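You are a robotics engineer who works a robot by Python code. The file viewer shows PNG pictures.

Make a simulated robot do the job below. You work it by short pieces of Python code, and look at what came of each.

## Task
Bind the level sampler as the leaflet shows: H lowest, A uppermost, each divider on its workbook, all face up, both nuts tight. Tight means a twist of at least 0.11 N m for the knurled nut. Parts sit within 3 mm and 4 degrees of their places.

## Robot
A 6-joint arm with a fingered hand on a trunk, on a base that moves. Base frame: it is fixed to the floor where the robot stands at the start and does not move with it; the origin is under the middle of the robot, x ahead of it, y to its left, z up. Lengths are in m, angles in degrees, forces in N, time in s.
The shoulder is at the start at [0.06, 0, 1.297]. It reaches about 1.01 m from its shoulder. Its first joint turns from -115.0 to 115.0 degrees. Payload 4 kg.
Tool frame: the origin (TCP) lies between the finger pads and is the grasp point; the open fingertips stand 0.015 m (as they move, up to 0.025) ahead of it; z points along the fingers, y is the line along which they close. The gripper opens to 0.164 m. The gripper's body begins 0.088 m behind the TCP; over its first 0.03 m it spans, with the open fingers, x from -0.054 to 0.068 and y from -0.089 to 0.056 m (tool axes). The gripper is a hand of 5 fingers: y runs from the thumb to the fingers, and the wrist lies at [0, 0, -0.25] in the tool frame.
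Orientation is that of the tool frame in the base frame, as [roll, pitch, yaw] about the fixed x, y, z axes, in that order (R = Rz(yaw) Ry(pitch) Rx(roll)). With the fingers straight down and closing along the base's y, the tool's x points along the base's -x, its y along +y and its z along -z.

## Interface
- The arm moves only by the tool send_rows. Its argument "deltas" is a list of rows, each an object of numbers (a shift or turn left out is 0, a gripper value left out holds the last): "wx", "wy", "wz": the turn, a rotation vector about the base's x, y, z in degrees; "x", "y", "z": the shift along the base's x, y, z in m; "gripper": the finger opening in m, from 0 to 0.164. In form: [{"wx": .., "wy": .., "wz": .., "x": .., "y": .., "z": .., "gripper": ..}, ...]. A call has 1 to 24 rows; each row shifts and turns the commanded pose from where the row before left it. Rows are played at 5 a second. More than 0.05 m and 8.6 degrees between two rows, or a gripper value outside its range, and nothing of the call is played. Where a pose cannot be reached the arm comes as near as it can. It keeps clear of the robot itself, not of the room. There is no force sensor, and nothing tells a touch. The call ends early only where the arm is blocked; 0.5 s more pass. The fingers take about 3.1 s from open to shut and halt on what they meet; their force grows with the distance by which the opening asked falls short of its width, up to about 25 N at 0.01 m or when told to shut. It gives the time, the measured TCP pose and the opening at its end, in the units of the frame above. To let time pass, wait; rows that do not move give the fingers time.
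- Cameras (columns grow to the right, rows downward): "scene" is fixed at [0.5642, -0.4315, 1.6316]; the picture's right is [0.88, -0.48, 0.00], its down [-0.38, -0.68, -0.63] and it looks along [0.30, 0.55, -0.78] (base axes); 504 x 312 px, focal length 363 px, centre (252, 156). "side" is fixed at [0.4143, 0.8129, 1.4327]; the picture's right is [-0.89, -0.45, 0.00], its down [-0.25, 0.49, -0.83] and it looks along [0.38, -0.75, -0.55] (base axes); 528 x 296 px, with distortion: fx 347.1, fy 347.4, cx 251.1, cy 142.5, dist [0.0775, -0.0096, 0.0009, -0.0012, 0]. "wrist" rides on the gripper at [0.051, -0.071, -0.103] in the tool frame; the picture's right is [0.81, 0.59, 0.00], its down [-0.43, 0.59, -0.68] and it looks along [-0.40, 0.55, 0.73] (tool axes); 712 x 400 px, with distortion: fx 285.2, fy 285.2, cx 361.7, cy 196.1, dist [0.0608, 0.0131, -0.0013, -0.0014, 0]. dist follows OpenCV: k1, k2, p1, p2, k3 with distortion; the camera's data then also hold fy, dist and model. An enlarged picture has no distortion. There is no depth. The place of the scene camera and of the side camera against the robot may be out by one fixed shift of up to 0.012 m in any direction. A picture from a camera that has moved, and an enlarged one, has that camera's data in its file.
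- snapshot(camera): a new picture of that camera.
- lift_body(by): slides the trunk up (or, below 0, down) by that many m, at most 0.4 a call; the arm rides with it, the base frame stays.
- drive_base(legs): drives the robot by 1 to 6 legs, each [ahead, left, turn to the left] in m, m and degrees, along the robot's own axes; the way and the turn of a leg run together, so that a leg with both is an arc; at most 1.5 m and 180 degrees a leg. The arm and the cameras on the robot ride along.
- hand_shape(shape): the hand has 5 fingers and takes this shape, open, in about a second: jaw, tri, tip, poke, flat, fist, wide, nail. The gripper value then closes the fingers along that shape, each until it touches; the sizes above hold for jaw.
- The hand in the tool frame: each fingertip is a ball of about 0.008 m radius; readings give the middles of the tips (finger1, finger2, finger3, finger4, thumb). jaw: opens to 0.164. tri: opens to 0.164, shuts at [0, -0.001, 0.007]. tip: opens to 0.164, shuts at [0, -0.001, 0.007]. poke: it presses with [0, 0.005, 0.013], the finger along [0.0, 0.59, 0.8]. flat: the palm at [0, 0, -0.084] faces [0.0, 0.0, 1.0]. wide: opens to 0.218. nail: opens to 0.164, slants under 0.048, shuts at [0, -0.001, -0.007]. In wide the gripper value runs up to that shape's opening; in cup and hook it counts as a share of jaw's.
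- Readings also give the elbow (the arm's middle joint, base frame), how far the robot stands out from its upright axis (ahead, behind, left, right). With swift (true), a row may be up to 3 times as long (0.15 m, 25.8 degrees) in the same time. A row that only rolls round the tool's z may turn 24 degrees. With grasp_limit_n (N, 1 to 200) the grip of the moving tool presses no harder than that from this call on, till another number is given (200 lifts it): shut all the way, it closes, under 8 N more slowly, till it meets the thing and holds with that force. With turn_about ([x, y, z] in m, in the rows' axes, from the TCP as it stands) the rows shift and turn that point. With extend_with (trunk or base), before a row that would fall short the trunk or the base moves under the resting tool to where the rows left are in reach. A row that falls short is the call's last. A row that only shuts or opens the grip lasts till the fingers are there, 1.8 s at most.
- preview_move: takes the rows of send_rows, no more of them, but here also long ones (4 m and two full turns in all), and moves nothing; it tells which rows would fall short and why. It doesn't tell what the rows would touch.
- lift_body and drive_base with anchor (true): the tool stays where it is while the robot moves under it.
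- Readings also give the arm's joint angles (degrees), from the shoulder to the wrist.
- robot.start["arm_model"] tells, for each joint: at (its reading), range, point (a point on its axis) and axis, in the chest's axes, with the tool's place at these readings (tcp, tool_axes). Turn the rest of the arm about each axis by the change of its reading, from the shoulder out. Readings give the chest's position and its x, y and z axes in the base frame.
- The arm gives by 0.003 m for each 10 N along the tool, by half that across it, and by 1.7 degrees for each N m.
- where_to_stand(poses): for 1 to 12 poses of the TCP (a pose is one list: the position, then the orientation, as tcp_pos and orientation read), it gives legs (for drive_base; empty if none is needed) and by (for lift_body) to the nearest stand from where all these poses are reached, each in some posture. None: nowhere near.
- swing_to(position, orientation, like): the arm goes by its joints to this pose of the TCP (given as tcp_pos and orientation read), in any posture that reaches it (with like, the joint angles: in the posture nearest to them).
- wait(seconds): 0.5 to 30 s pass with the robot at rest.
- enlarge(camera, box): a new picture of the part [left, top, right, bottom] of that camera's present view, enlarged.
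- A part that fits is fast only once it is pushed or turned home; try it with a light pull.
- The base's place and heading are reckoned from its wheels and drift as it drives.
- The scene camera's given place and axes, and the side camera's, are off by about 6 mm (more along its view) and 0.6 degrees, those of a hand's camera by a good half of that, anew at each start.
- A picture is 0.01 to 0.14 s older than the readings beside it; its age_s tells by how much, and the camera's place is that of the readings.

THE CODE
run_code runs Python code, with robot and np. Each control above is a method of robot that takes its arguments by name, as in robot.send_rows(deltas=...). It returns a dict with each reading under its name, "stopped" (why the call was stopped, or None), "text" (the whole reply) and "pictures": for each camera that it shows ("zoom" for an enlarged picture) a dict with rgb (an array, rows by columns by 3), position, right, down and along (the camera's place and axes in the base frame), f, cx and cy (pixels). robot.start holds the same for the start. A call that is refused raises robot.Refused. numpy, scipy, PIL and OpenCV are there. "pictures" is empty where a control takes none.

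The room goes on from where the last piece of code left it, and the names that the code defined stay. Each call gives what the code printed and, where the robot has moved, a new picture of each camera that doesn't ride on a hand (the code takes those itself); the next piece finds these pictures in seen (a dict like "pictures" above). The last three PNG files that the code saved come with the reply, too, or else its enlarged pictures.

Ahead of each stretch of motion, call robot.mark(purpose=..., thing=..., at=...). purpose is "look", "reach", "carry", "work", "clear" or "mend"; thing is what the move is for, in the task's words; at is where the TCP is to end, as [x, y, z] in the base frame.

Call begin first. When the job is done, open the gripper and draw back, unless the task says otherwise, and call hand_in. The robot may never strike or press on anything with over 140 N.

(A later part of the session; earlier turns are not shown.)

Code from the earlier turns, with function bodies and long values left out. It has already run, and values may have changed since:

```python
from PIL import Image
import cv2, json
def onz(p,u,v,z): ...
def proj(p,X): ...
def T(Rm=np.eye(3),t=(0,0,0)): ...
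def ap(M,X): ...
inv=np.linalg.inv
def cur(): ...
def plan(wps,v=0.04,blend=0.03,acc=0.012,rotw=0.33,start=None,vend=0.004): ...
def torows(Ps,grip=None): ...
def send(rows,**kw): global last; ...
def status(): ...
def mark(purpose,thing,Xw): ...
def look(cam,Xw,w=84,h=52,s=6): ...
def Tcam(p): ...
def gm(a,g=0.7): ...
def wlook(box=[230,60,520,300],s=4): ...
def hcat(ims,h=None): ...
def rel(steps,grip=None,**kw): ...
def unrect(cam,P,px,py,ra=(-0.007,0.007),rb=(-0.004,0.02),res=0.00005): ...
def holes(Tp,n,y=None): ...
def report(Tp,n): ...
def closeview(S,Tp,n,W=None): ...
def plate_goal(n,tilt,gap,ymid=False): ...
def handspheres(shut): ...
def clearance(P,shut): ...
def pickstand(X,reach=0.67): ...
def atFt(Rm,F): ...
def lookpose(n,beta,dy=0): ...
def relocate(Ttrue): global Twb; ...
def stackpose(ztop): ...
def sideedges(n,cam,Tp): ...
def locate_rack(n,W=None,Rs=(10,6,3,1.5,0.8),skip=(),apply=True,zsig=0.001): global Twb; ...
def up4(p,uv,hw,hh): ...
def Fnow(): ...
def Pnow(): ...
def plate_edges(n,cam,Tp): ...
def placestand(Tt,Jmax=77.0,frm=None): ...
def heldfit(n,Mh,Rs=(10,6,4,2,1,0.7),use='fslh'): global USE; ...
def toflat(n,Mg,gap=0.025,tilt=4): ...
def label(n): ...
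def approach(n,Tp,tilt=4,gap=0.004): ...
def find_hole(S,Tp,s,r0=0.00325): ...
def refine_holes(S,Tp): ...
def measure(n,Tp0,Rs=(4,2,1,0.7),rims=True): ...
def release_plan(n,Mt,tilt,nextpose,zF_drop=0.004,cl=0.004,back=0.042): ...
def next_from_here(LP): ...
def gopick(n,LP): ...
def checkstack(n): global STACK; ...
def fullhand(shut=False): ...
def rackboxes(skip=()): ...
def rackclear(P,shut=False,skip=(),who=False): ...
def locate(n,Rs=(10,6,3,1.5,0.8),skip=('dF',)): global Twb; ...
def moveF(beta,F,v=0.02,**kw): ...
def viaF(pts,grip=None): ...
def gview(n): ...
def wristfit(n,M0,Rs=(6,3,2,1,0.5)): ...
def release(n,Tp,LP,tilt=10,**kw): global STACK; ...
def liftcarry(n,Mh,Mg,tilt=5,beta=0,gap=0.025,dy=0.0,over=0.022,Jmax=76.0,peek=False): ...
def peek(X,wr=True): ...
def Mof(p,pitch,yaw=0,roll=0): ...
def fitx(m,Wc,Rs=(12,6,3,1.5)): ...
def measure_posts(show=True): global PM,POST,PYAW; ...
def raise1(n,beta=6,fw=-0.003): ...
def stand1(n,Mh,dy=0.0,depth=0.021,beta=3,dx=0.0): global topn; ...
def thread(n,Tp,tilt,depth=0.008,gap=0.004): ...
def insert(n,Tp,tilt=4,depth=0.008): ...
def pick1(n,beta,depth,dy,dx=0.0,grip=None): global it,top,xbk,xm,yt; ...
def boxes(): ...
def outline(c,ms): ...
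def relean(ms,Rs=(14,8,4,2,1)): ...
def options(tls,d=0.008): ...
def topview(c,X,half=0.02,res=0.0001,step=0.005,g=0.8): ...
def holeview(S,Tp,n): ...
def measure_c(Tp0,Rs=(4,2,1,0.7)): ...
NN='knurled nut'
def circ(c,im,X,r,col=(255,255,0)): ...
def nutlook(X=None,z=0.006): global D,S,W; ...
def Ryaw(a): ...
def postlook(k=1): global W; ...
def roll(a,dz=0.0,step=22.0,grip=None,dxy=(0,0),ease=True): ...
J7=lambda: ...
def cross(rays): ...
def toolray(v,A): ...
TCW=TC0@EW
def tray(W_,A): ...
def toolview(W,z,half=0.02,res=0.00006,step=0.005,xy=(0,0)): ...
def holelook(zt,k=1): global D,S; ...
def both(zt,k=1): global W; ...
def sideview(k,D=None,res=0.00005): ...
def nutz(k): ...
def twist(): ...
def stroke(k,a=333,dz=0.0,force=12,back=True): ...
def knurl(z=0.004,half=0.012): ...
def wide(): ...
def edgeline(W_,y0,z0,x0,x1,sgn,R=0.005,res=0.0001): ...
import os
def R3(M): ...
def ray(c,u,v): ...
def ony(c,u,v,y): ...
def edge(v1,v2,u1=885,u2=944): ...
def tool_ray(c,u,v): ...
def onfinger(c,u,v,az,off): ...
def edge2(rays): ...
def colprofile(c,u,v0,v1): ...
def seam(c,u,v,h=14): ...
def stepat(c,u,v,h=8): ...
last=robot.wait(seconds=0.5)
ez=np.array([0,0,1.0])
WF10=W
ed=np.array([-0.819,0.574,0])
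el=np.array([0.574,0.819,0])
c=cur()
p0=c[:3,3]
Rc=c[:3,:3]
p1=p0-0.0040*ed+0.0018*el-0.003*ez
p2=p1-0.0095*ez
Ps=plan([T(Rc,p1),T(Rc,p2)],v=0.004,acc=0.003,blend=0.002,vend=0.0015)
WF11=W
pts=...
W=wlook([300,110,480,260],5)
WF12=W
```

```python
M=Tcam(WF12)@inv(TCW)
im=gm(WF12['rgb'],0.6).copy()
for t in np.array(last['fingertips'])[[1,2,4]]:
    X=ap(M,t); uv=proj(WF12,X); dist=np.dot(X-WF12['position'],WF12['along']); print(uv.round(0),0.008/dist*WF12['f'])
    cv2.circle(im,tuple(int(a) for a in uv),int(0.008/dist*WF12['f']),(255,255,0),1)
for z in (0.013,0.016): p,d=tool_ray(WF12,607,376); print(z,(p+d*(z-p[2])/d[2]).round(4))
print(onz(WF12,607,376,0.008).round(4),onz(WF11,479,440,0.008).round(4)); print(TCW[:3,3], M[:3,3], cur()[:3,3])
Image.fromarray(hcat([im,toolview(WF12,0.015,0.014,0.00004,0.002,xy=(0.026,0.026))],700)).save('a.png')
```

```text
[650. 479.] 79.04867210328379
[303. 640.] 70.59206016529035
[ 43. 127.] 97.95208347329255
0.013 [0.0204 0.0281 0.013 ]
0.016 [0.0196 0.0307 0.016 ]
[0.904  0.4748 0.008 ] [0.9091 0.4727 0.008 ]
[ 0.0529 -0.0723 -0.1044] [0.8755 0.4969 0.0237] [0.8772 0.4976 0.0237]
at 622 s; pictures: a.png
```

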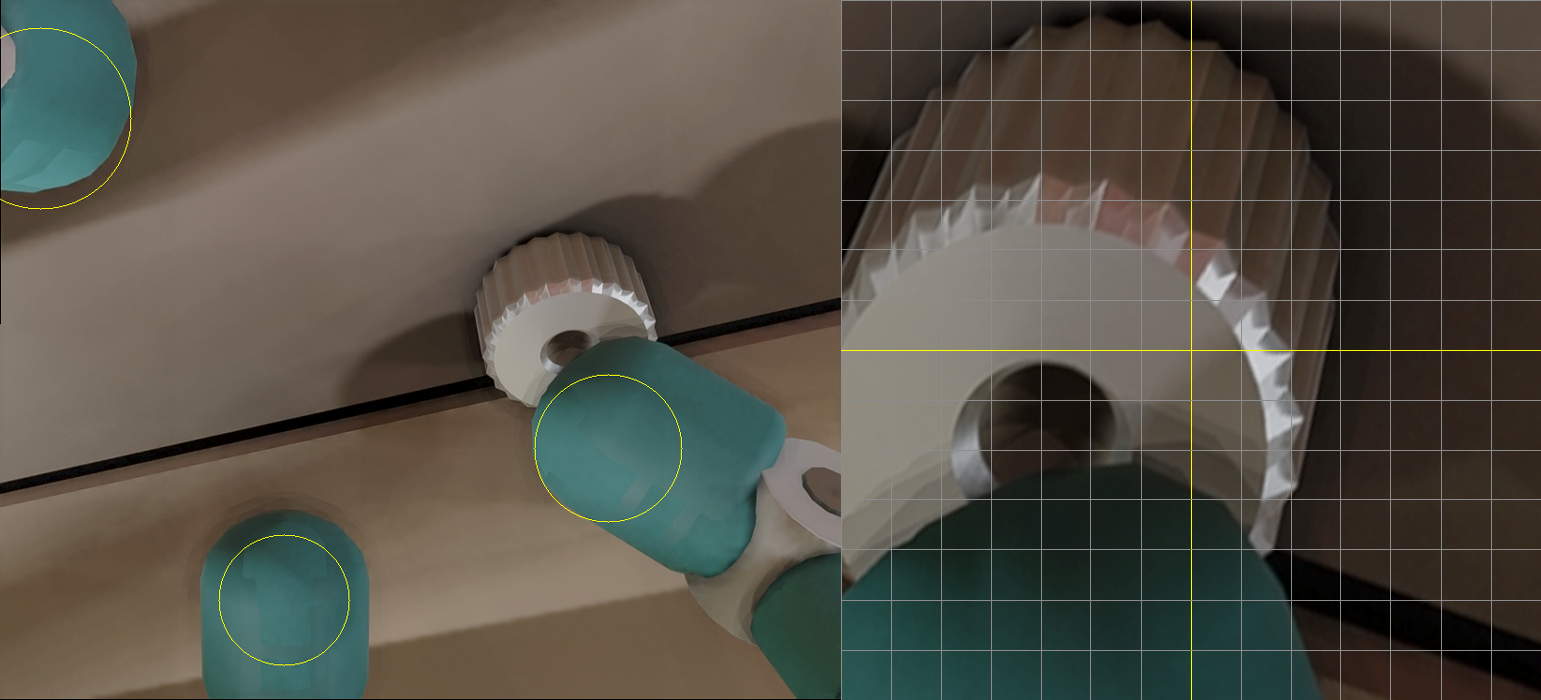

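```python
ee=np.array([np.cos(np.radians(10)),np.sin(np.radians(10)),0])
mark('mend',NN,cur()[:3,3]+0.029*ee-0.007*ez)
pts=np.array([(0,0),(0.003,-0.001),(0.0055,-0.0035),(0.0055,-0.0055),(0.0055,-0.0063),(0.007,-0.0065),(0.009,-0.0066),(0.011,-0.0067),(0.013,-0.0069),(0.015,-0.0072),(0.017,-0.0075),(0.019,-0.0079),(0.021,-0.0083),(0.0235,-0.0085),(0.026,-0.0085),(0.0285,-0.0085)])
rel([d_*ee+z_*ez for d_,z_ in np.diff(pts,axis=0)]); status()
W=wlook([300,110,480,260],5); WF13=W
Image.fromarray(gm(W['rgb'],0.6)).save('b.png'); print(np.array(last['fingertips']))
```

```text
t 624.9 tcp(w) [0.9046 0.5028 0.0158] open 0.0569 J [20.3, 98.2, 0.0, 71.9, 2.3, 9.8, 41.0] chest z 0.7468 stopped None
[[ 0.1127 -0.037  -0.0106]
 [ 0.0207  0.0304 -0.0024]
 [-0.022   0.0301 -0.0018]
 [-0.1107 -0.0366 -0.009 ]
 [ 0.0001 -0.0359 -0.002 ]]
at 625 s; pictures: scene, side, b.png
```

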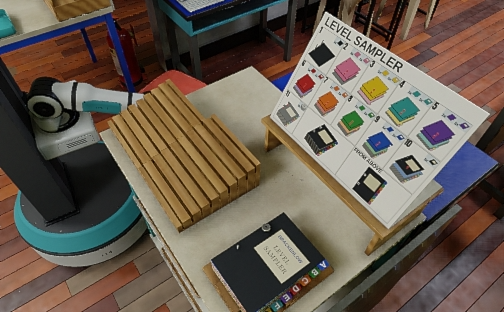

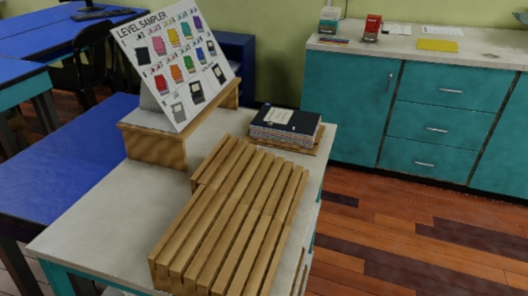

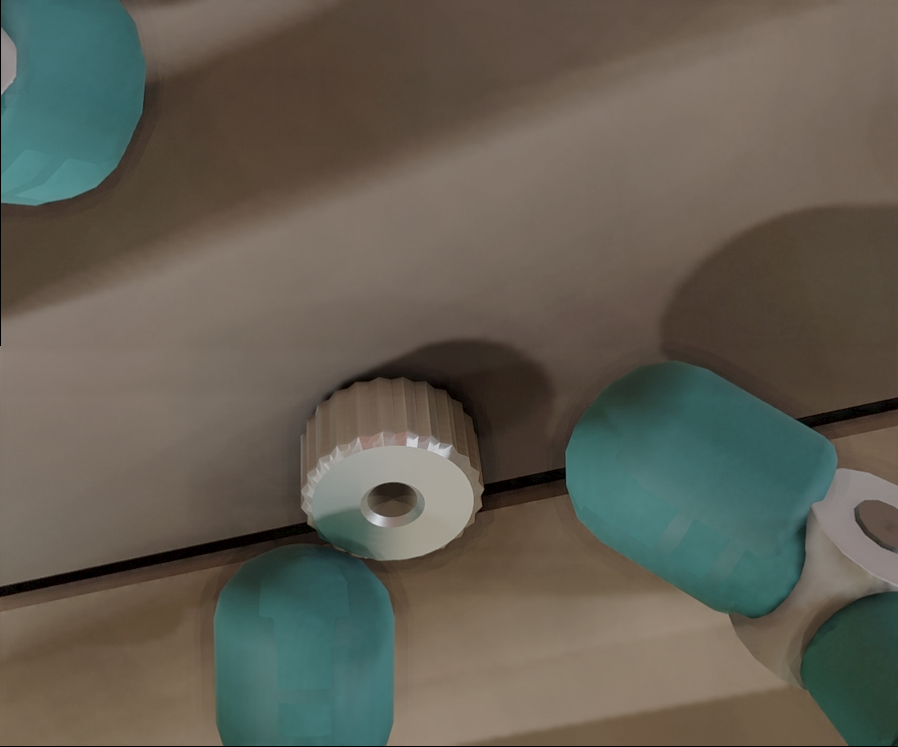

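```python
for c,uv,sv in [(WF10,(572,333),(150,432)),(WF11,(479,440),(150,512)),(WF12,(607,376),(150,490)),(WF13,(392,504),(150,562))]:
    X=onz(c,*uv,0.0076); s=onz(c,sv[0],seam(c,*sv),-0.0044); print(X.round(4),'seam y',s[1].round(4),'nut-seam',(X[1]-s[1]).round(4))
Image.fromarray(np.hstack([topview(c,np.array([0.906,0.474,0.0076]),0.02,0.0001,0.005) for c in (WF10,WF11,WF12,WF13)])).save('a.png')
print(last['text'])
```

```text
[0.9087 0.4752 0.0076] seam y 0.4646 nut-seam 0.0106
[0.9091 0.4723 0.0076] seam y 0.4617 nut-seam 0.0106
[0.904  0.4744 0.0076] seam y 0.4621 nut-seam 0.0124
[0.9059 0.4756 0.0076] seam y 0.463 nut-seam 0.0126
time_s: 624.9
tcp_pos: [0.8651, 0.5773, 0.0158]
orientation: [-179.7, -0.2, 23.8]
opening: 0.0569
shape: nail
fingertips: [[0.1127, -0.037, -0.0106], [0.0207, 0.0304, -0.0024], [-0.022, 0.0301, -0.0018], [-0.1107, -0.0366, -0.009], [0.0001, -0.0359, -0.002]]
joint angles: [20.3, 98.2, 0.0, 71.9, 2.3, 9.8, 41.0]
elbow: [0.765, 0.6166, 0.6579]
joints allow a turn about the tool's z of: [130.0, -210.0]
trunk travel left (down, up): [-0.275, 0.715]
robot x, y, heading: [0.3905, 0.7542, -2.7]
stands out: [0.583, 0.313, 0.308, 0.312]
chest position: [0.3905, 0.7539, 0.7468]
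chest axes: [[0.9989, -0.0478, -0.0017], [0.0478, 0.9989, -0.0001], [0.0017, 0.0, 1.0]]
at 625 s; pictures: a.png
```

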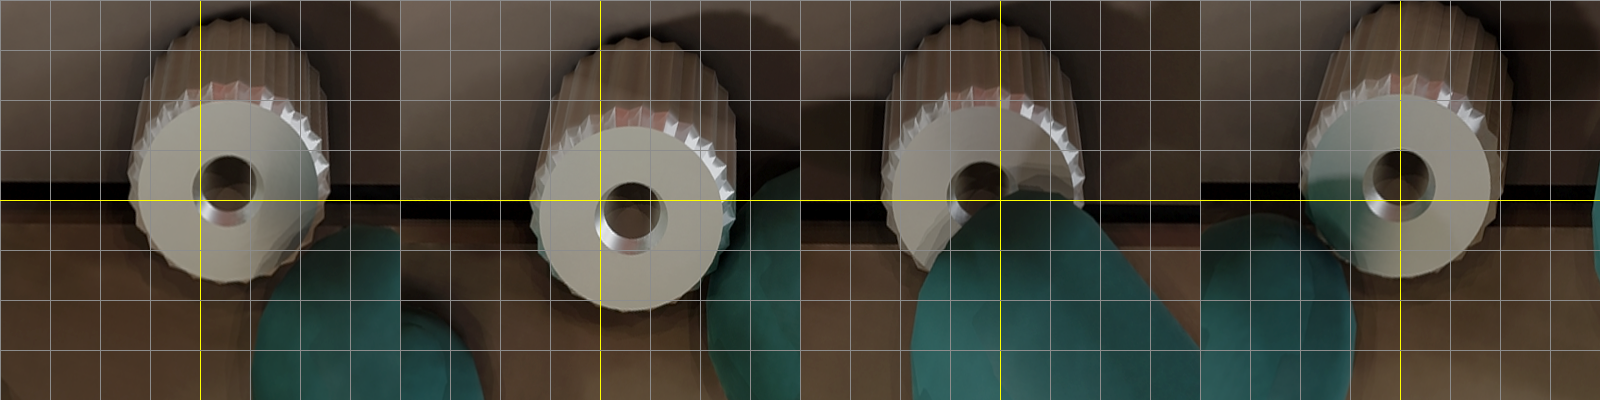

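```python
p,d=tool_ray(WF13,392,504); zt=0.0158-0.0076; nt=p+d*(zt-p[2])/d[2]; print(nt.round(4))
c=cur(); ee=np.array([np.cos(np.radians(186)),np.sin(np.radians(186)),0])
sh=c[:3,:3]@(nt-np.array([-0.0217,0.0299,0]))+0.0068*ee; sh[2]=0; print(sh)
mark('mend',NN,c[:3,3]+sh-0.0043*ez)
rel([sh*0.5,sh*0.5,-0.002*ez,-0.0015*ez,-0.0008*ez]); status()
W=wlook([300,110,480,260],5); WF14=W
Image.fromarray(gm(W['rgb'],0.6)).save('b.png'); print(np.array(last['fingertips']))
```

```text
[-0.0069  0.0265  0.0082]
[0.0061 0.0074 0.    ]
t 626.2 tcp(w) [0.9121 0.5097 0.0107] open 0.0569 J [19.0, 99.2, 0.0, 70.3, 2.2, 10.4, 42.4] chest z 0.7467 stopped None
[[ 0.1127 -0.037  -0.0106]
 [ 0.0207  0.0304 -0.0024]
 [-0.0222  0.0282 -0.0016]
 [-0.1107 -0.0366 -0.009 ]
 [ 0.0001 -0.0359 -0.002 ]]
at 626 s; pictures: scene, side, b.png
```

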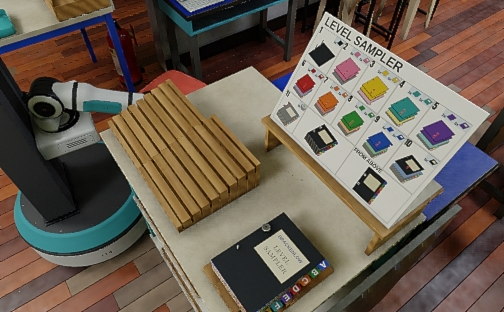

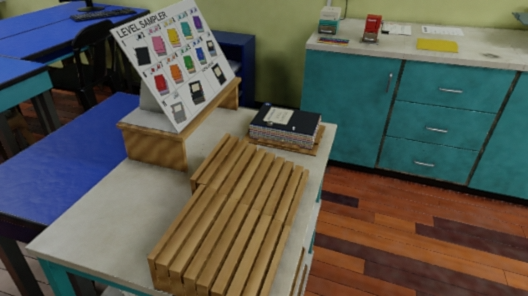

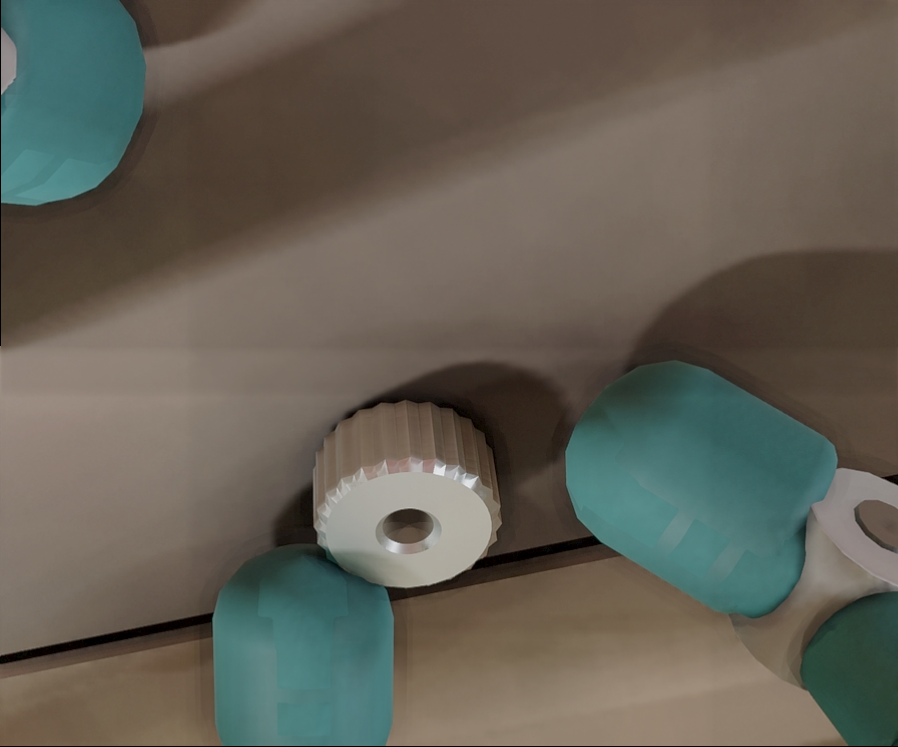

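```python
import itertools,time
def sim2d(path,muf,mug,Tend=1.0,dt=1e-4,r=0.010,m=0.02,kf=1500.):
    """nut: chamfered rectangle at the origin; path(s) gives the ball centre for s in 0..1"""
    n=len(muf); V=np.array([(-9,-6),(9,-6),(10,-5),(10,5),(9,6),(-9,6),(-10,5),(-10,-5)])*1e-3; I=m*(3*0.01**2+0.012**2)/12
    x=np.zeros(n); z=np.full(n,0.006); a=np.zeros(n); vx=np.zeros(n); vz=np.zeros(n); w=np.zeros(n); ug=np.zeros((8,n)); uf=np.zeros(n); kg=2e4; amax=np.zeros(n); vmax=np.zeros(n)
    E=np.roll(V,-1,0)-V; L2=(E**2).sum(1); N=int(Tend/dt); b=path(0.0)
    for i in range(int(N*1.15)):
        b2=path(min(1.0,(i+1)/N)); bv=(b2-b)/dt; b=b2; c,s=np.cos(a),np.sin(a)
        rx=V[:,:1]*c-V[:,1:]*s; rz=V[:,:1]*s+V[:,1:]*c; pen=-(z+rz); px=vx-w*rz; pz=vz+w*rx
        Fn=np.maximum(0,(kg*pen-8*pz))*(pen>0); ug=np.clip(ug-kg*px*dt,-mug*Fn,mug*Fn); Ft=np.clip(ug-5*px,-mug*Fn,mug*Fn)
        Fx=Ft.sum(0); Fz=Fn.sum(0)-m*9.81; Tq=(rx*Fn-rz*Ft).sum(0)
        lx=(b[0]-x)*c+(b[1]-z)*s; lz=-(b[0]-x)*s+(b[1]-z)*c
        t=np.clip(((lx-V[:,:1])*E[:,:1]+(lz-V[:,1:])*E[:,1:])/L2[:,None],0,1); qx=V[:,:1]+t*E[:,:1]; qz=V[:,1:]+t*E[:,1:]; d2=(qx-lx)**2+(qz-lz)**2; j=d2.argmin(0); k=np.arange(n)
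        qx,qz,d=qx[j,k],qz[j,k],np.sqrt(d2[j,k])+1e-9; nx=((qx-lx)*c-(qz-lz)*s)/d; nz=((qx-lx)*s+(qz-lz)*c)/d; ax=qx*c-qz*s; az=qx*s+qz*c
        ex=vx-w*az-bv[0]; ez_=vz+w*ax-bv[1]; vn=ex*nx+ez_*nz; vt=-ex*nz+ez_*nx
        fn=np.maximum(0,kf*(r-d)-3*vn)*(d<r); uf=np.clip(uf-3000*vt*dt,-muf*fn,muf*fn); ft=np.clip(uf-3*vt,-muf*fn,muf*fn)
        fx=fn*nx-ft*nz; fz=fn*nz+ft*nx; Fx+=fx; Fz+=fz; Tq+=ax*fz-az*fx
        vx+=Fx/m*dt; vz+=Fz/m*dt; w+=Tq/I*dt; x+=vx*dt; z+=vz*dt; a+=w*dt; amax=np.maximum(amax,-a); vmax=np.maximum(vmax,np.abs(vx))
    return np.degrees(-a),x,np.degrees(amax),vmax
MUF=[0.6,0.8,1.0,1.4]; MUG=[0.3,0.45,0.6,0.9]
S0=[-1,1,3,5]; IN=[0.5,1.5,3]; SL=[0,0.15,0.3]
G=np.array(list(itertools.product(S0,IN,SL,MUF,MUG)))
def path(s):
    u=np.clip((s-0.15)/0.85,0,1)*0.026; dn=min(1,s/0.15)
    return np.array([0.009-G[:,0]*1e-3+u,0.0225-dn*(0.0005+G[:,1]*1e-3)-G[:,2]*u])
t0=time.time(); A,X,AM,VM=sim2d(path,G[:,3],G[:,4]); print(time.time()-t0)
R=A.reshape(len(S0),len(IN),len(SL),16)
for i,s0 in enumerate(S0):
    for j,it in enumerate(IN):
        print('s0',s0,'in',it,' | '.join(' '.join(''.join('.' if abs(v)<45 else ('R' if v<135 else 'F') for v in R[i,j,k,4*q:4*q+4]) for q in range(4)) for k in range(len(SL))))
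```

```text
3.2120683193206787
s0 -1 in 0.5 .... .... .... .... | .... .... .... .... | .... RRRR RRRR RRRR
s0 -1 in 1.5 .... .... .... .... | .... .... RRRR RRRR | .... RRRR RRRR RRRR
s0 -1 in 3 .... .... .... .... | .... RRRR RRRR RRRR | RRRR R.RR R.RR R.RR
s0 1 in 0.5 .... .... .... .... | .... .... RRRR RRRR | .... .RRR .RRR .RRR
s0 1 in 1.5 .... .... .... .... | .... .... RRRR RRRR | RRRR .RRR ..RR ..RR
s0 1 in 3 .... .... RRRR RRRR | .... .RRR .RRR .RRR | ..RR ...R R..R R..R
s0 3 in 0.5 .... .... .... .RRR | .... .... RRRR .RRR | R... .RRR ..RR ...R
s0 3 in 1.5 .... .... .... RRRR | .... .... .RRR .RRR | .RRR ..RR ...R ...R
s0 3 in 3 .... .... RRRR RRRR | R... .RRR ..RR ..RR | ...R ...R ...R ...R
s0 5 in 0.5 .... .... .... ..RR | .... .... .RRR .RRR | .RRR ..RR ..RR ...R
s0 5 in 1.5 .... .... .... .RRR | .... .R.. .RRR ..RR | ..RR ..RR ...R ...R
s0 5 in 3 .... .... .RRR .RRR | .... .RRR ..RR ..RR | F..R F..R F..R F..R
at 626 s; pictures: none, as the robot has not moved
```

```python
S0=[-5,-3.5,-2,-0.5,1]; IN=[1,2,3]; SL=[0.2,0.3,0.4,0.55]; ER=[(0,0),(1.2,0),(-1.2,0),(0,1.2),(0,-1.2)]; MUF=[0.6,0.8,1.1]; MUG=[0.3,0.5,0.9]
G=np.array([(a,b,c,e[0],e[1],f,g) for a,b,c,e,f,g in itertools.product(S0,IN,SL,ER,MUF,MUG)])
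def path(s):
    u=np.clip((s-0.15)/0.85,0,1)*0.026; dn=min(1,s/0.15)
    return np.array([0.009-(G[:,0]+G[:,3])*1e-3+u,np.maximum(0.0105,0.0235-dn*(0.0015+(G[:,1]+G[:,4])*1e-3)-G[:,2]*u)])
t0=time.time(); A,X,AM,VM=sim2d(path,G[:,5],G[:,6]); print(time.time()-t0)
ok=((A>45)).reshape(len(S0),len(IN),len(SL),len(ER),3,3); VMr=VM.reshape(ok.shape)
for i,s0 in enumerate(S0):
    for j,it in enumerate(IN):
        print('s0',s0,'in',it,' | '.join('%3d %3d %3d v%.2f'%(*(ok[i,j,k].mean((0,2))*100),VMr[i,j,k].max()) for k in range(len(SL))))
```

```text
11.11395788192749
s0 -5 in 1   0   0   0 v0.14 |   0   0   0 v0.15 |   0   0  26 v0.16 |   0   0  33 v0.15
s0 -5 in 2   0   0   0 v0.16 |   0  26  26 v0.16 |  13  26  40 v0.16 |  20  40  60 v0.15
s0 -5 in 3   6  20  33 v0.16 |  20  46  46 v0.17 |  20  53  66 v0.20 |  20  60  86 v0.23
s0 -3.5 in 1   0   0   0 v0.16 |   0  33  33 v0.16 |  33  46  53 v0.16 |  33  46  46 v0.23
s0 -3.5 in 2   6  33  33 v0.16 |  33  46  53 v0.16 |  53  66  80 v0.16 |  53  66  86 v0.24
s0 -3.5 in 3  33  60  60 v0.18 |  60  86  93 v0.20 |  73  93  93 v0.23 |  66  86  86 v0.34
s0 -2 in 1   0  13  40 v0.16 |   6  60  80 v0.16 |  53  66  66 v0.19 |  40  46  46 v0.40
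s0 -2 in 2   6  53  60 v0.16 |  40  93  93 v0.18 |  80  86  86 v0.27 |  66  60  60 v0.40
s0 -2 in 3  40 100 100 v0.22 |  80  93  93 v0.27 |  86  86  86 v0.33 |  66  60  60 v0.49
s0 -0.5 in 1   0  20  80 v0.16 |  13  73  73 v0.29 |  60  80  80 v0.37 |  46  46  60 v0.61
s0 -0.5 in 2  20  73  93 v0.20 |  53  86  86 v0.30 |  73  66  66 v0.44 |  46  40  40 v0.59
s0 -0.5 in 3  46  93  93 v0.28 |  80  86  86 v0.36 |  66  60  60 v0.49 |  40  40  40 v0.65
s0 1 in 1   0  26  86 v0.29 |  26  80  66 v0.49 |  53  60  53 v0.60 |  40  33  46 v0.82
s0 1 in 2  13  66  86 v0.38 |  66  80  66 v0.52 |  60  40  46 v0.64 |  26  33  40 v0.81
s0 1 in 3  40  93  73 v0.44 |  60  53  53 v0.57 |  53  46  53 v0.70 |  40  40  46 v0.83
at 626 s; pictures: none, as the robot has not moved
```

```python
p,d=tool_ray(WF14,408,531); zt=0.0109-0.0076; nt=p+d*(zt-p[2])/d[2]; print(nt.round(4), onz(WF14,408,531,0.0076).round(4))
c=cur(); ee=np.array([np.cos(np.radians(192)),np.sin(np.radians(192)),0]); F3=np.array([-0.0213,0.0293,0])
sh=c[:3,:3]@(nt-F3)+0.011*ee; sh[2]=0; print(sh)
mark('mend',NN,c[:3,3]+sh+0.026*ee-0.004*ez)
steps=[0.0045*ez,0.004*ez+0.2*sh,0.001*ez+0.4*sh,0.4*sh,-0.002*ez,-0.0025*ez,-0.0019*ez]+[0.002*ee-0.0006*ez]*11+[0.002*ee-0.0002*ez]*2
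rel(steps); status()
W=wlook([280,110,480,280],5); WF15=W
Image.fromarray(gm(W['rgb'],0.6)).save('b.png'); print(np.array(last['fingertips']))
```

```text
[-0.0052  0.0268  0.0033] [0.915  0.4828 0.0076]
[0.0036 0.0053 0.    ]
t 630.5 tcp(w) [0.8897 0.5095 0.0079] open 0.057 J [20.4, 99.0, 0.0, 73.4, 3.1, 7.5, 40.1] chest z 0.7468 stopped None
[[ 0.1127 -0.037  -0.0106]
 [ 0.0207  0.0304 -0.0024]
 [-0.0223  0.0294 -0.0019]
 [-0.1108 -0.0359 -0.0103]
 [ 0.0001 -0.0359 -0.002 ]]
at 631 s; pictures: scene, side, b.png
```

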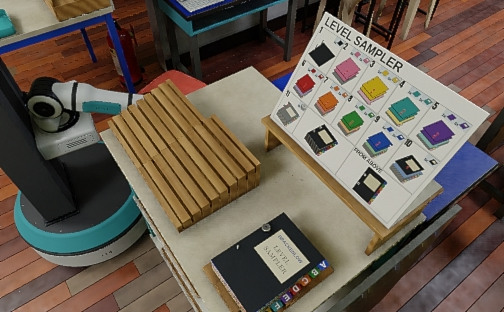

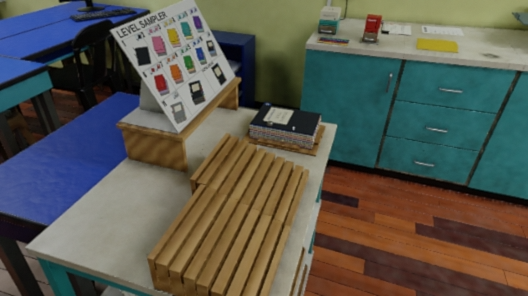

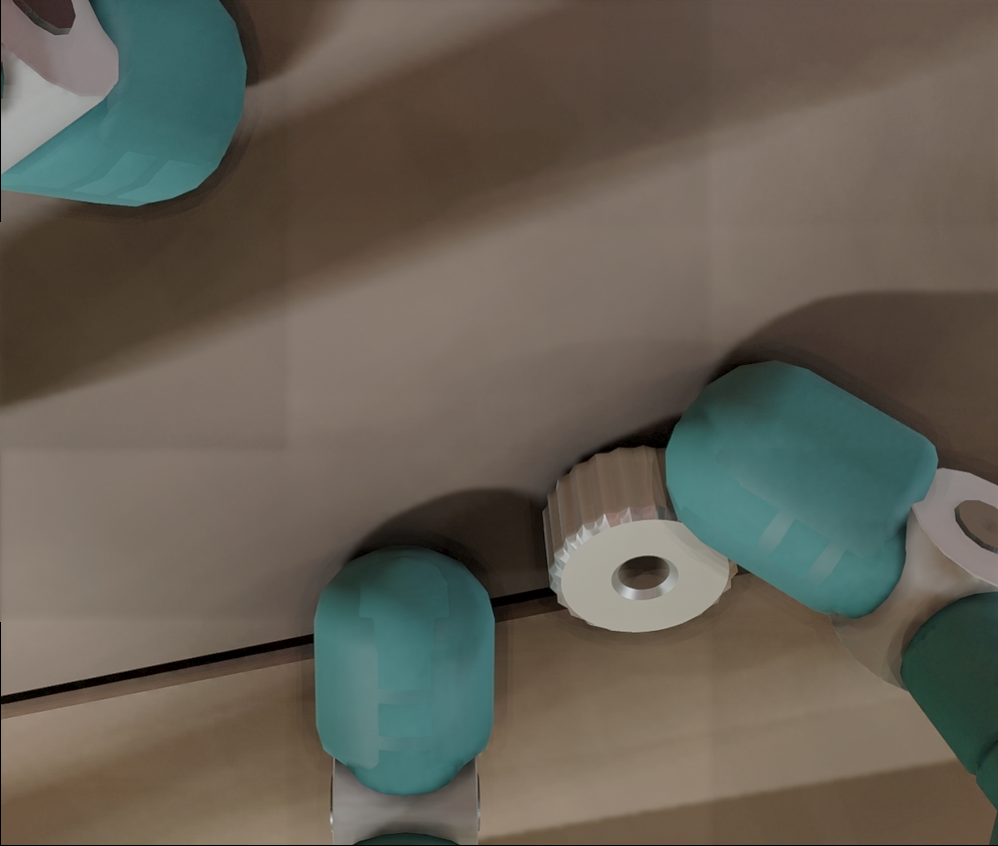

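```python
p,d=tool_ray(WF15,644,578); zt=0.0075-0.0076; nt=p+d*(zt-p[2])/d[2]; print(nt.round(4), onz(WF15,644,578,0.0076).round(4))
s=onz(WF15,150,seam(WF15,150,668),-0.0044); print(s)
Image.fromarray(hcat([toolview(WF15,zt,0.03,0.00008,0.005,xy=(0,0.03)),toolview(WF14,0.0033,0.03,0.00008,0.005,xy=(0,0.03))],750)).save('a.png')
S=look('scene',np.array([0.66,-0.26,0.8]),110,70,s=6); D=look('side',np.array([0.72,-0.2,0.8]),110,62,s=6)
Image.fromarray(hcat([gm(S['rgb'],0.7),gm(D['rgb'],0.7)],560)[:,:1990]).save('b.png')
```

```text
[ 0.0046  0.0388 -0.0001] [0.9056 0.4741 0.0076]
[ 0.8398  0.4621 -0.0044]
at 631 s; pictures: a.png, b.png
```

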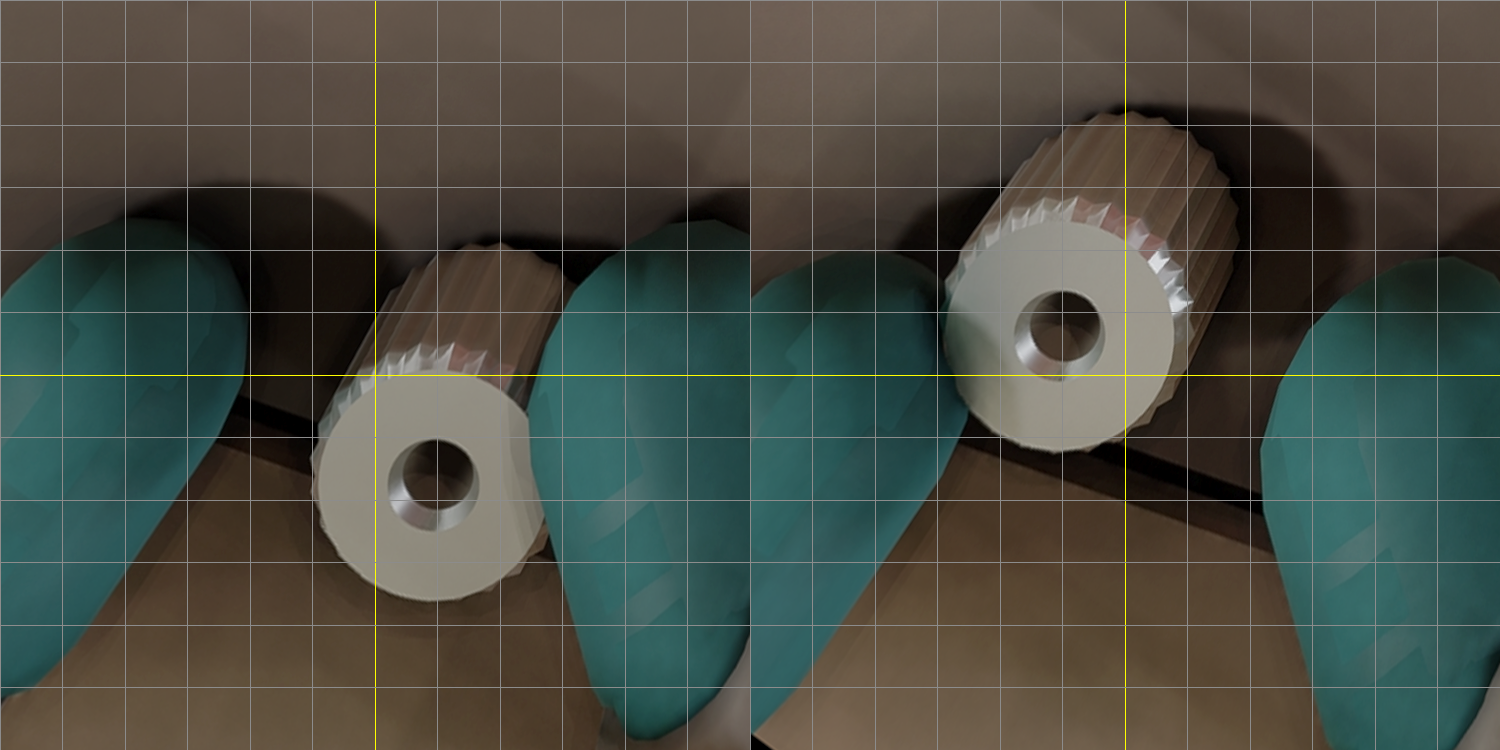

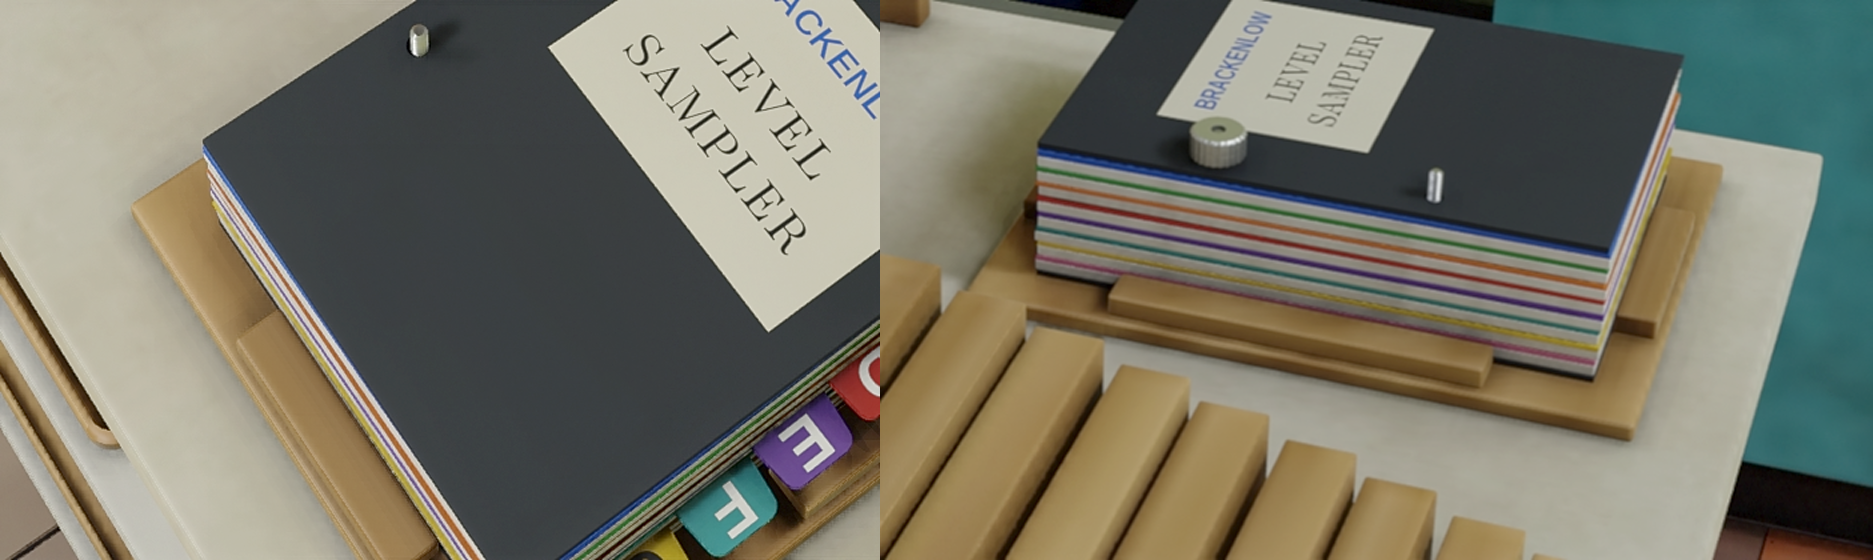

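```python
MUF=[0.5,0.7,0.9,1.2,1.6]; MUG=[0.25,0.4,0.6,0.9]; G=np.array(list(itertools.product(MUF,MUG))); n=len(G)
def poly(P):
    P=np.array(P)*1e-3; L=np.r_[0,np.cumsum(np.linalg.norm(np.diff(P,axis=0),axis=1))]; L/=L[-1]
    return lambda s: np.array([np.full(n,np.interp(s,L,P[:,0])),np.full(n,np.interp(s,L,P[:,1]))])
def show(name,P,**k):
    A,X,AM,VM=sim2d(poly(P),G[:,0],G[:,1],r=0.008,**k); print(name); 
    for q in range(len(MUF)): print('  muf',MUF[q],' '.join('a%4.0f/%3.0f x%5.1f'%(A[4*q+i],AM[4*q+i],X[4*q+i]*1000) for i in range(4)))
show('try1',[(-18.3,8.3),(-16.8,8.8),(-12.1,13.5),(-8.3,17.3),(-4.3,20.5),(2.7,23.3)],Tend=1.5)
show('try2',[(7.5,23),(7.5,19.4),(15,18.8),(23,17.8),(30.5,17.8)],Tend=1.5)
show('try3',[(11,22),(11,16),(33,9.6),(37,9.4)],Tend=1.5)
```

```text
try1
  muf 0.5 a  -0/  0 x  6.8 a   0/  0 x  6.8 a  58/ 58 x 14.5 a  68/ 68 x 14.6
  muf 0.7 a   0/  0 x  6.8 a   0/  0 x  6.8 a  62/ 62 x 15.5 a  68/ 68 x 14.6
  muf 0.9 a   0/  0 x  6.8 a  -0/  0 x  6.8 a  63/ 63 x 15.7 a  68/ 68 x 14.6
  muf 1.2 a   0/  0 x  6.8 a  50/ 50 x 15.6 a  63/ 63 x 15.8 a  68/ 68 x 14.6
  muf 1.6 a   0/  0 x  6.8 a  57/ 57 x 16.7 a  63/ 63 x 15.8 a  68/ 68 x 14.6
try2
  muf 0.5 a  -0/ 38 x  0.6 a  -0/ 38 x -1.0 a   0/ 38 x -0.5 a  -0/ 38 x -0.2
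  muf 0.7 a   0/ 46 x -0.9 a  -0/ 46 x -1.2 a  -0/ 46 x -0.5 a  -0/ 46 x -0.2
  muf 0.9 a  -0/ 58 x -2.2 a  -0/ 58 x -1.4 a  -0/ 58 x -0.6 a   0/ 58 x -0.3
  muf 1.2 a  90/ 90 x 15.4 a  90/ 90 x 15.4 a  90/ 90 x 15.4 a  90/ 90 x 15.4
  muf 1.6 a  90/ 90 x 15.4 a  90/ 90 x 15.4 a  90/ 90 x 15.4 a  90/ 90 x 15.4
try3
  muf 0.5 a 180/219 x-20.1 a 180/180 x  3.0 a  90/ 92 x  9.2 a  90/ 90 x 15.3
  muf 0.7 a 180/219 x-20.1 a 180/180 x  3.1 a  90/ 92 x  9.2 a  90/ 90 x 15.3
  muf 0.9 a 180/219 x-20.2 a 180/180 x  3.2 a  90/ 92 x  9.2 a  90/ 90 x 15.3
  muf 1.2 a 180/219 x-20.1 a 180/180 x  3.3 a  90/ 92 x  9.2 a  90/ 90 x 15.3
  muf 1.6 a 180/219 x-20.1 a 180/180 x  3.5 a  90/ 93 x  9.2 a  90/ 90 x 15.3
at 631 s; pictures: none, as the robot has not moved
```

```python
XS=[7.5,9,10.5,12]; HS=[17,18,19,20]; SL=[0.15,0.22,0.3,0.4]; ER=[(0,0),(1.2,0),(-1.2,0),(0,1.0),(0,-1.0)]; MUF=[0.6,0.8,1.0]; MUG=[0.25,0.35,0.5]
G=np.array([(a,b,c,e[0],e[1],f,g) for a,b,c,e,f,g in itertools.product(XS,HS,SL,ER,MUF,MUG)])
def path(s):
    u=np.clip((s-0.15)/0.85,0,1)*0.026; dn=min(1,s/0.15)
    return np.array([(G[:,0]+G[:,3])*1e-3+u,np.maximum(0.009,0.0215*(1-dn)+dn*(G[:,1]+G[:,4])*1e-3-G[:,2]*u)])
A,X,AM,VM=sim2d(path,G[:,5],G[:,6],r=0.008,Tend=1.2)
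sh_=(len(XS),len(HS),len(SL),len(ER),3,3); ok=((A>45)&(VM<0.4)).reshape(sh_); vi=(VM>=0.4).reshape(sh_)
for i,s0 in enumerate(XS):
    for j,it in enumerate(HS):
        print('x',s0,'h',it,' | '.join('%3d %3d %3d viol %2d'%(*(ok[i,j,k].mean((0,2))*100),vi[i,j,k].mean()*100) for k in range(len(SL))))
```

```text
x 7.5 h 17  80  93  93 viol  0 |  73  66  73 viol  6 |  66  60  60 viol 26 |  40  40  40 viol 46
x 7.5 h 18  40  86 100 viol  0 |  60  86  93 viol  0 |  66  60  60 viol  6 |  46  40  40 viol 26
x 7.5 h 19   6  40  80 viol  0 |  20  60  86 viol  0 |  73  73  73 viol  0 |  66  46  46 viol 17
x 7.5 h 20   0  13  53 viol  0 |   0  40  73 viol  0 |  20  60  60 viol  0 |  60  33  46 viol 11
x 9 h 17  60  93  93 viol  0 |  86 100 100 viol  0 |  93  93  93 viol  0 | 100 100 100 viol  0
x 9 h 18  26  60  60 viol  0 |  46  86  86 viol  0 |  93  93  93 viol  0 |  93  93  93 viol  0
x 9 h 19   6  26  40 viol  0 |   6  53  60 viol  0 |  53  80  86 viol  0 |  86  86  86 viol  0
x 9 h 20   0   0   6 viol  0 |   0  20  40 viol  0 |  13  53  60 viol  0 |  60  53  53 viol  0
x 10.5 h 17  46  60  60 viol  0 |  80  93  93 viol  0 |  93  93  93 viol  0 | 100 100 100 viol  0
x 10.5 h 18   6  26  26 viol  0 |  33  53  53 viol  0 |  60  73  73 viol  0 |  86  86  86 viol  0
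x 10.5 h 19   0   0   0 viol  0 |   6  26  26 viol  0 |  20  46  46 viol  0 |  53  60  60 viol  0
x 10.5 h 20   0   0   0 viol  0 |   0   0   0 viol  0 |   0  26  26 viol  0 |  20  33  33 viol  0
x 12 h 17  26  26  26 viol  0 |  40  40  46 viol  0 |  53  60  73 viol  0 |  66  73  86 viol  0
x 12 h 18   6   6   6 viol  0 |   6  13  13 viol  0 |  26  33  33 viol  0 |  46  60  60 viol  0
x 12 h 19   0   0   0 viol  0 |   0   0   0 viol  0 |   0  13  13 viol  0 |  20  26  26 viol  0
x 12 h 20   0   0   0 viol  0 |   0   0   0 viol  0 |   0   0   0 viol  0 |   0   6   6 viol  0
at 631 s; pictures: none, as the robot has not moved
```

```python
c=cur(); ee=np.array([-1.0,0,0]); sh=np.array([0.0193,0.0003,0])
mark('mend',NN,c[:3,3]+sh+0.026*ee)
rel([0.005*ez,0.006*ez,0.0025*ez+0.2*sh,0.4*sh,0.4*sh,-0.002*ez,-0.0015*ez]); status()
W=wlook([280,110,480,280],4); WF16=W; a=gm(W['rgb'],0.6)
p,d=tool_ray(W,*proj(W,np.array([0.9056,0.4741,0.0076]))); print(np.array(last['fingertips'])[2])
Image.fromarray(hcat([a,toolview(W,cur()[2,3]-0.0076,0.025,0.00007,0.005,xy=(-0.015,0.03))],680)).save('b.png')
```

```text
t 632.4 tcp(w) [0.9088 0.5092 0.0181] open 0.057 J [19.1, 97.9, 0.0, 72.2, 2.0, 9.7, 42.4] chest z 0.7468 stopped None
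[-0.0223  0.0294 -0.0019]
at 632 s; pictures: scene, side, b.png
```

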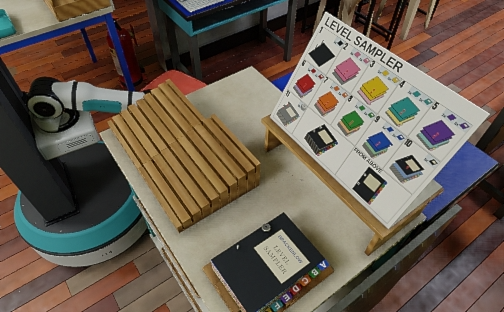

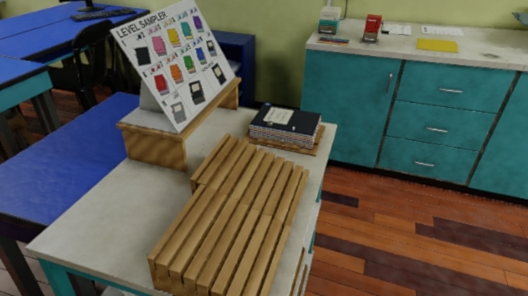

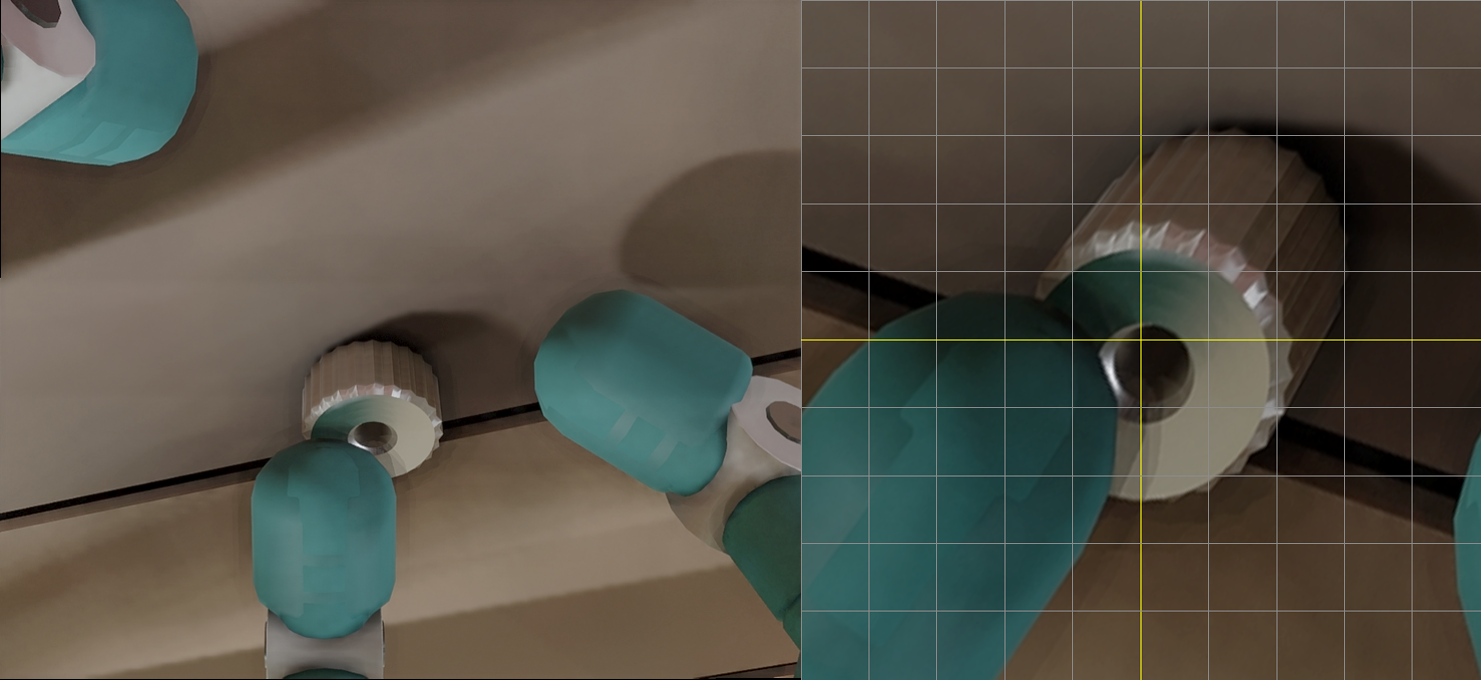

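```python
pts=np.array([(0,0),(0.0008,-0.0012),(0.0018,-0.0024),(0.0038,-0.0033),(0.006,-0.0041),(0.0082,-0.0049)])
rel([d_*ee+z_*ez for d_,z_ in np.diff(pts,axis=0)]); status()
W=wlook([280,110,480,280],4); WF17=W; a=gm(W['rgb'],0.6); print(np.array(last['fingertips'])[2])
Image.fromarray(a).save('b.png')
```

```text
t 633.8 tcp(w) [0.9036 0.5072 0.0152] open 0.0558 J [19.5, 98.0, 0.0, 73.0, 0.7, 8.5, 43.2] chest z 0.7468 stopped None
[-0.0178  0.0289 -0.0049]
at 635 s; pictures: scene, side, b.png
```

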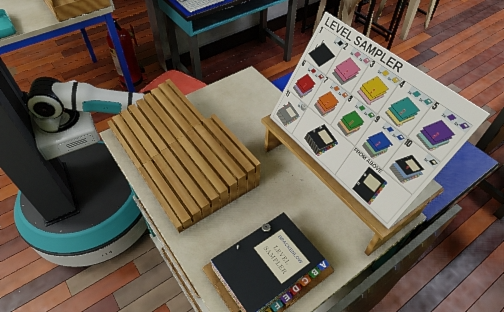

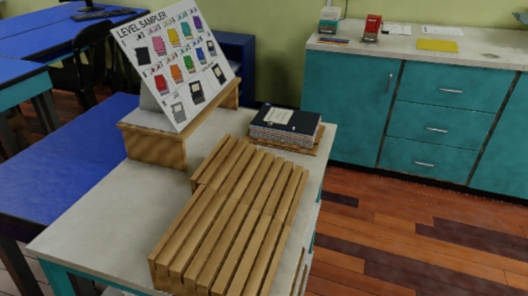

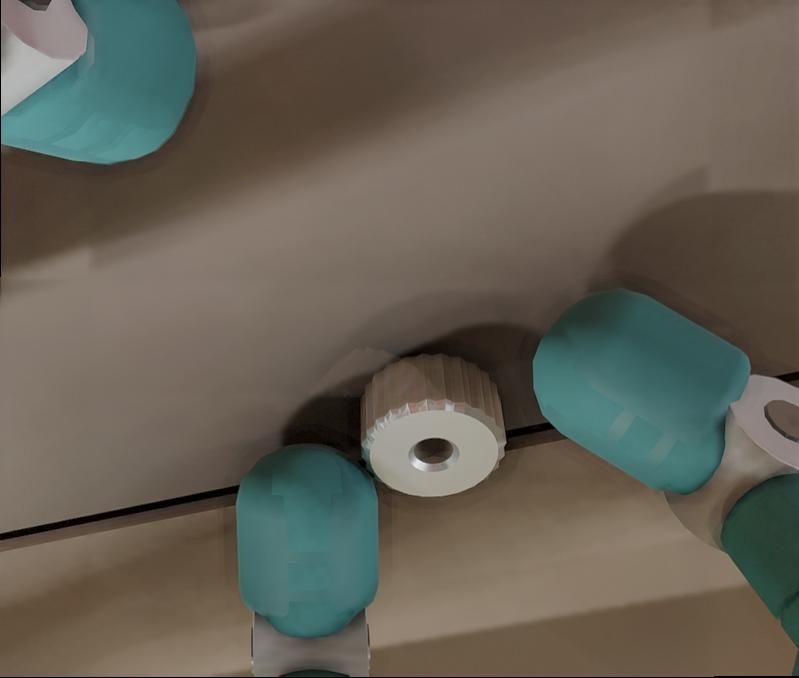

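```python
import glob,re
fs=sorted(glob.glob('/workdir/runs/start0/pics/*.png'),key=lambda f:int(re.findall(r'(\d+)_',os.path.basename(f))[0])); print([os.path.basename(f) for f in fs[-14:]])
zs=[f for f in fs[-14:] if 'zoom' in f]
ims=[cv2.resize(gm(np.array(Image.open(f).convert('RGB')),0.6),(534,300)) for f in zs[-9:]]
while len(ims)%3: ims.append(ims[0]*0)
Image.fromarray(np.vstack([np.hstack(ims[i:i+3]) for i in range(0,len(ims),3)])).save('a.png')
last=robot.wait(seconds=0.5); status(); print(np.array(last['fingertips']))
W=wlook([280,110,480,280],4); WF18=W; Image.fromarray(gm(W['rgb'],0.6)).save('b.png')
```

```text
['3132_zoom.png', '3133_zoom.png', '3135_zoom.png', '3136_zoom.png', '3137_zoom.png', '3138_zoom.png', '3139_side.png', '3139_scene.png', '3141_zoom.png', '3142_zoom.png', '3143_zoom.png', '3144_zoom.png', '3145_side.png', '3145_scene.png']
t 635.1 tcp(w) [0.9019 0.5099 0.0126] open 0.057 J [19.6, 98.5, 0.0, 72.5, 2.6, 8.9, 41.3] chest z 0.7467 stopped None
[[ 0.1127 -0.037  -0.0106]
 [ 0.0207  0.0304 -0.0024]
 [-0.0208  0.0299 -0.0015]
 [-0.1122 -0.0364 -0.0104]
 [ 0.0003 -0.0368 -0.002 ]]
at 635 s; pictures: scene, side, a.png, b.png
```

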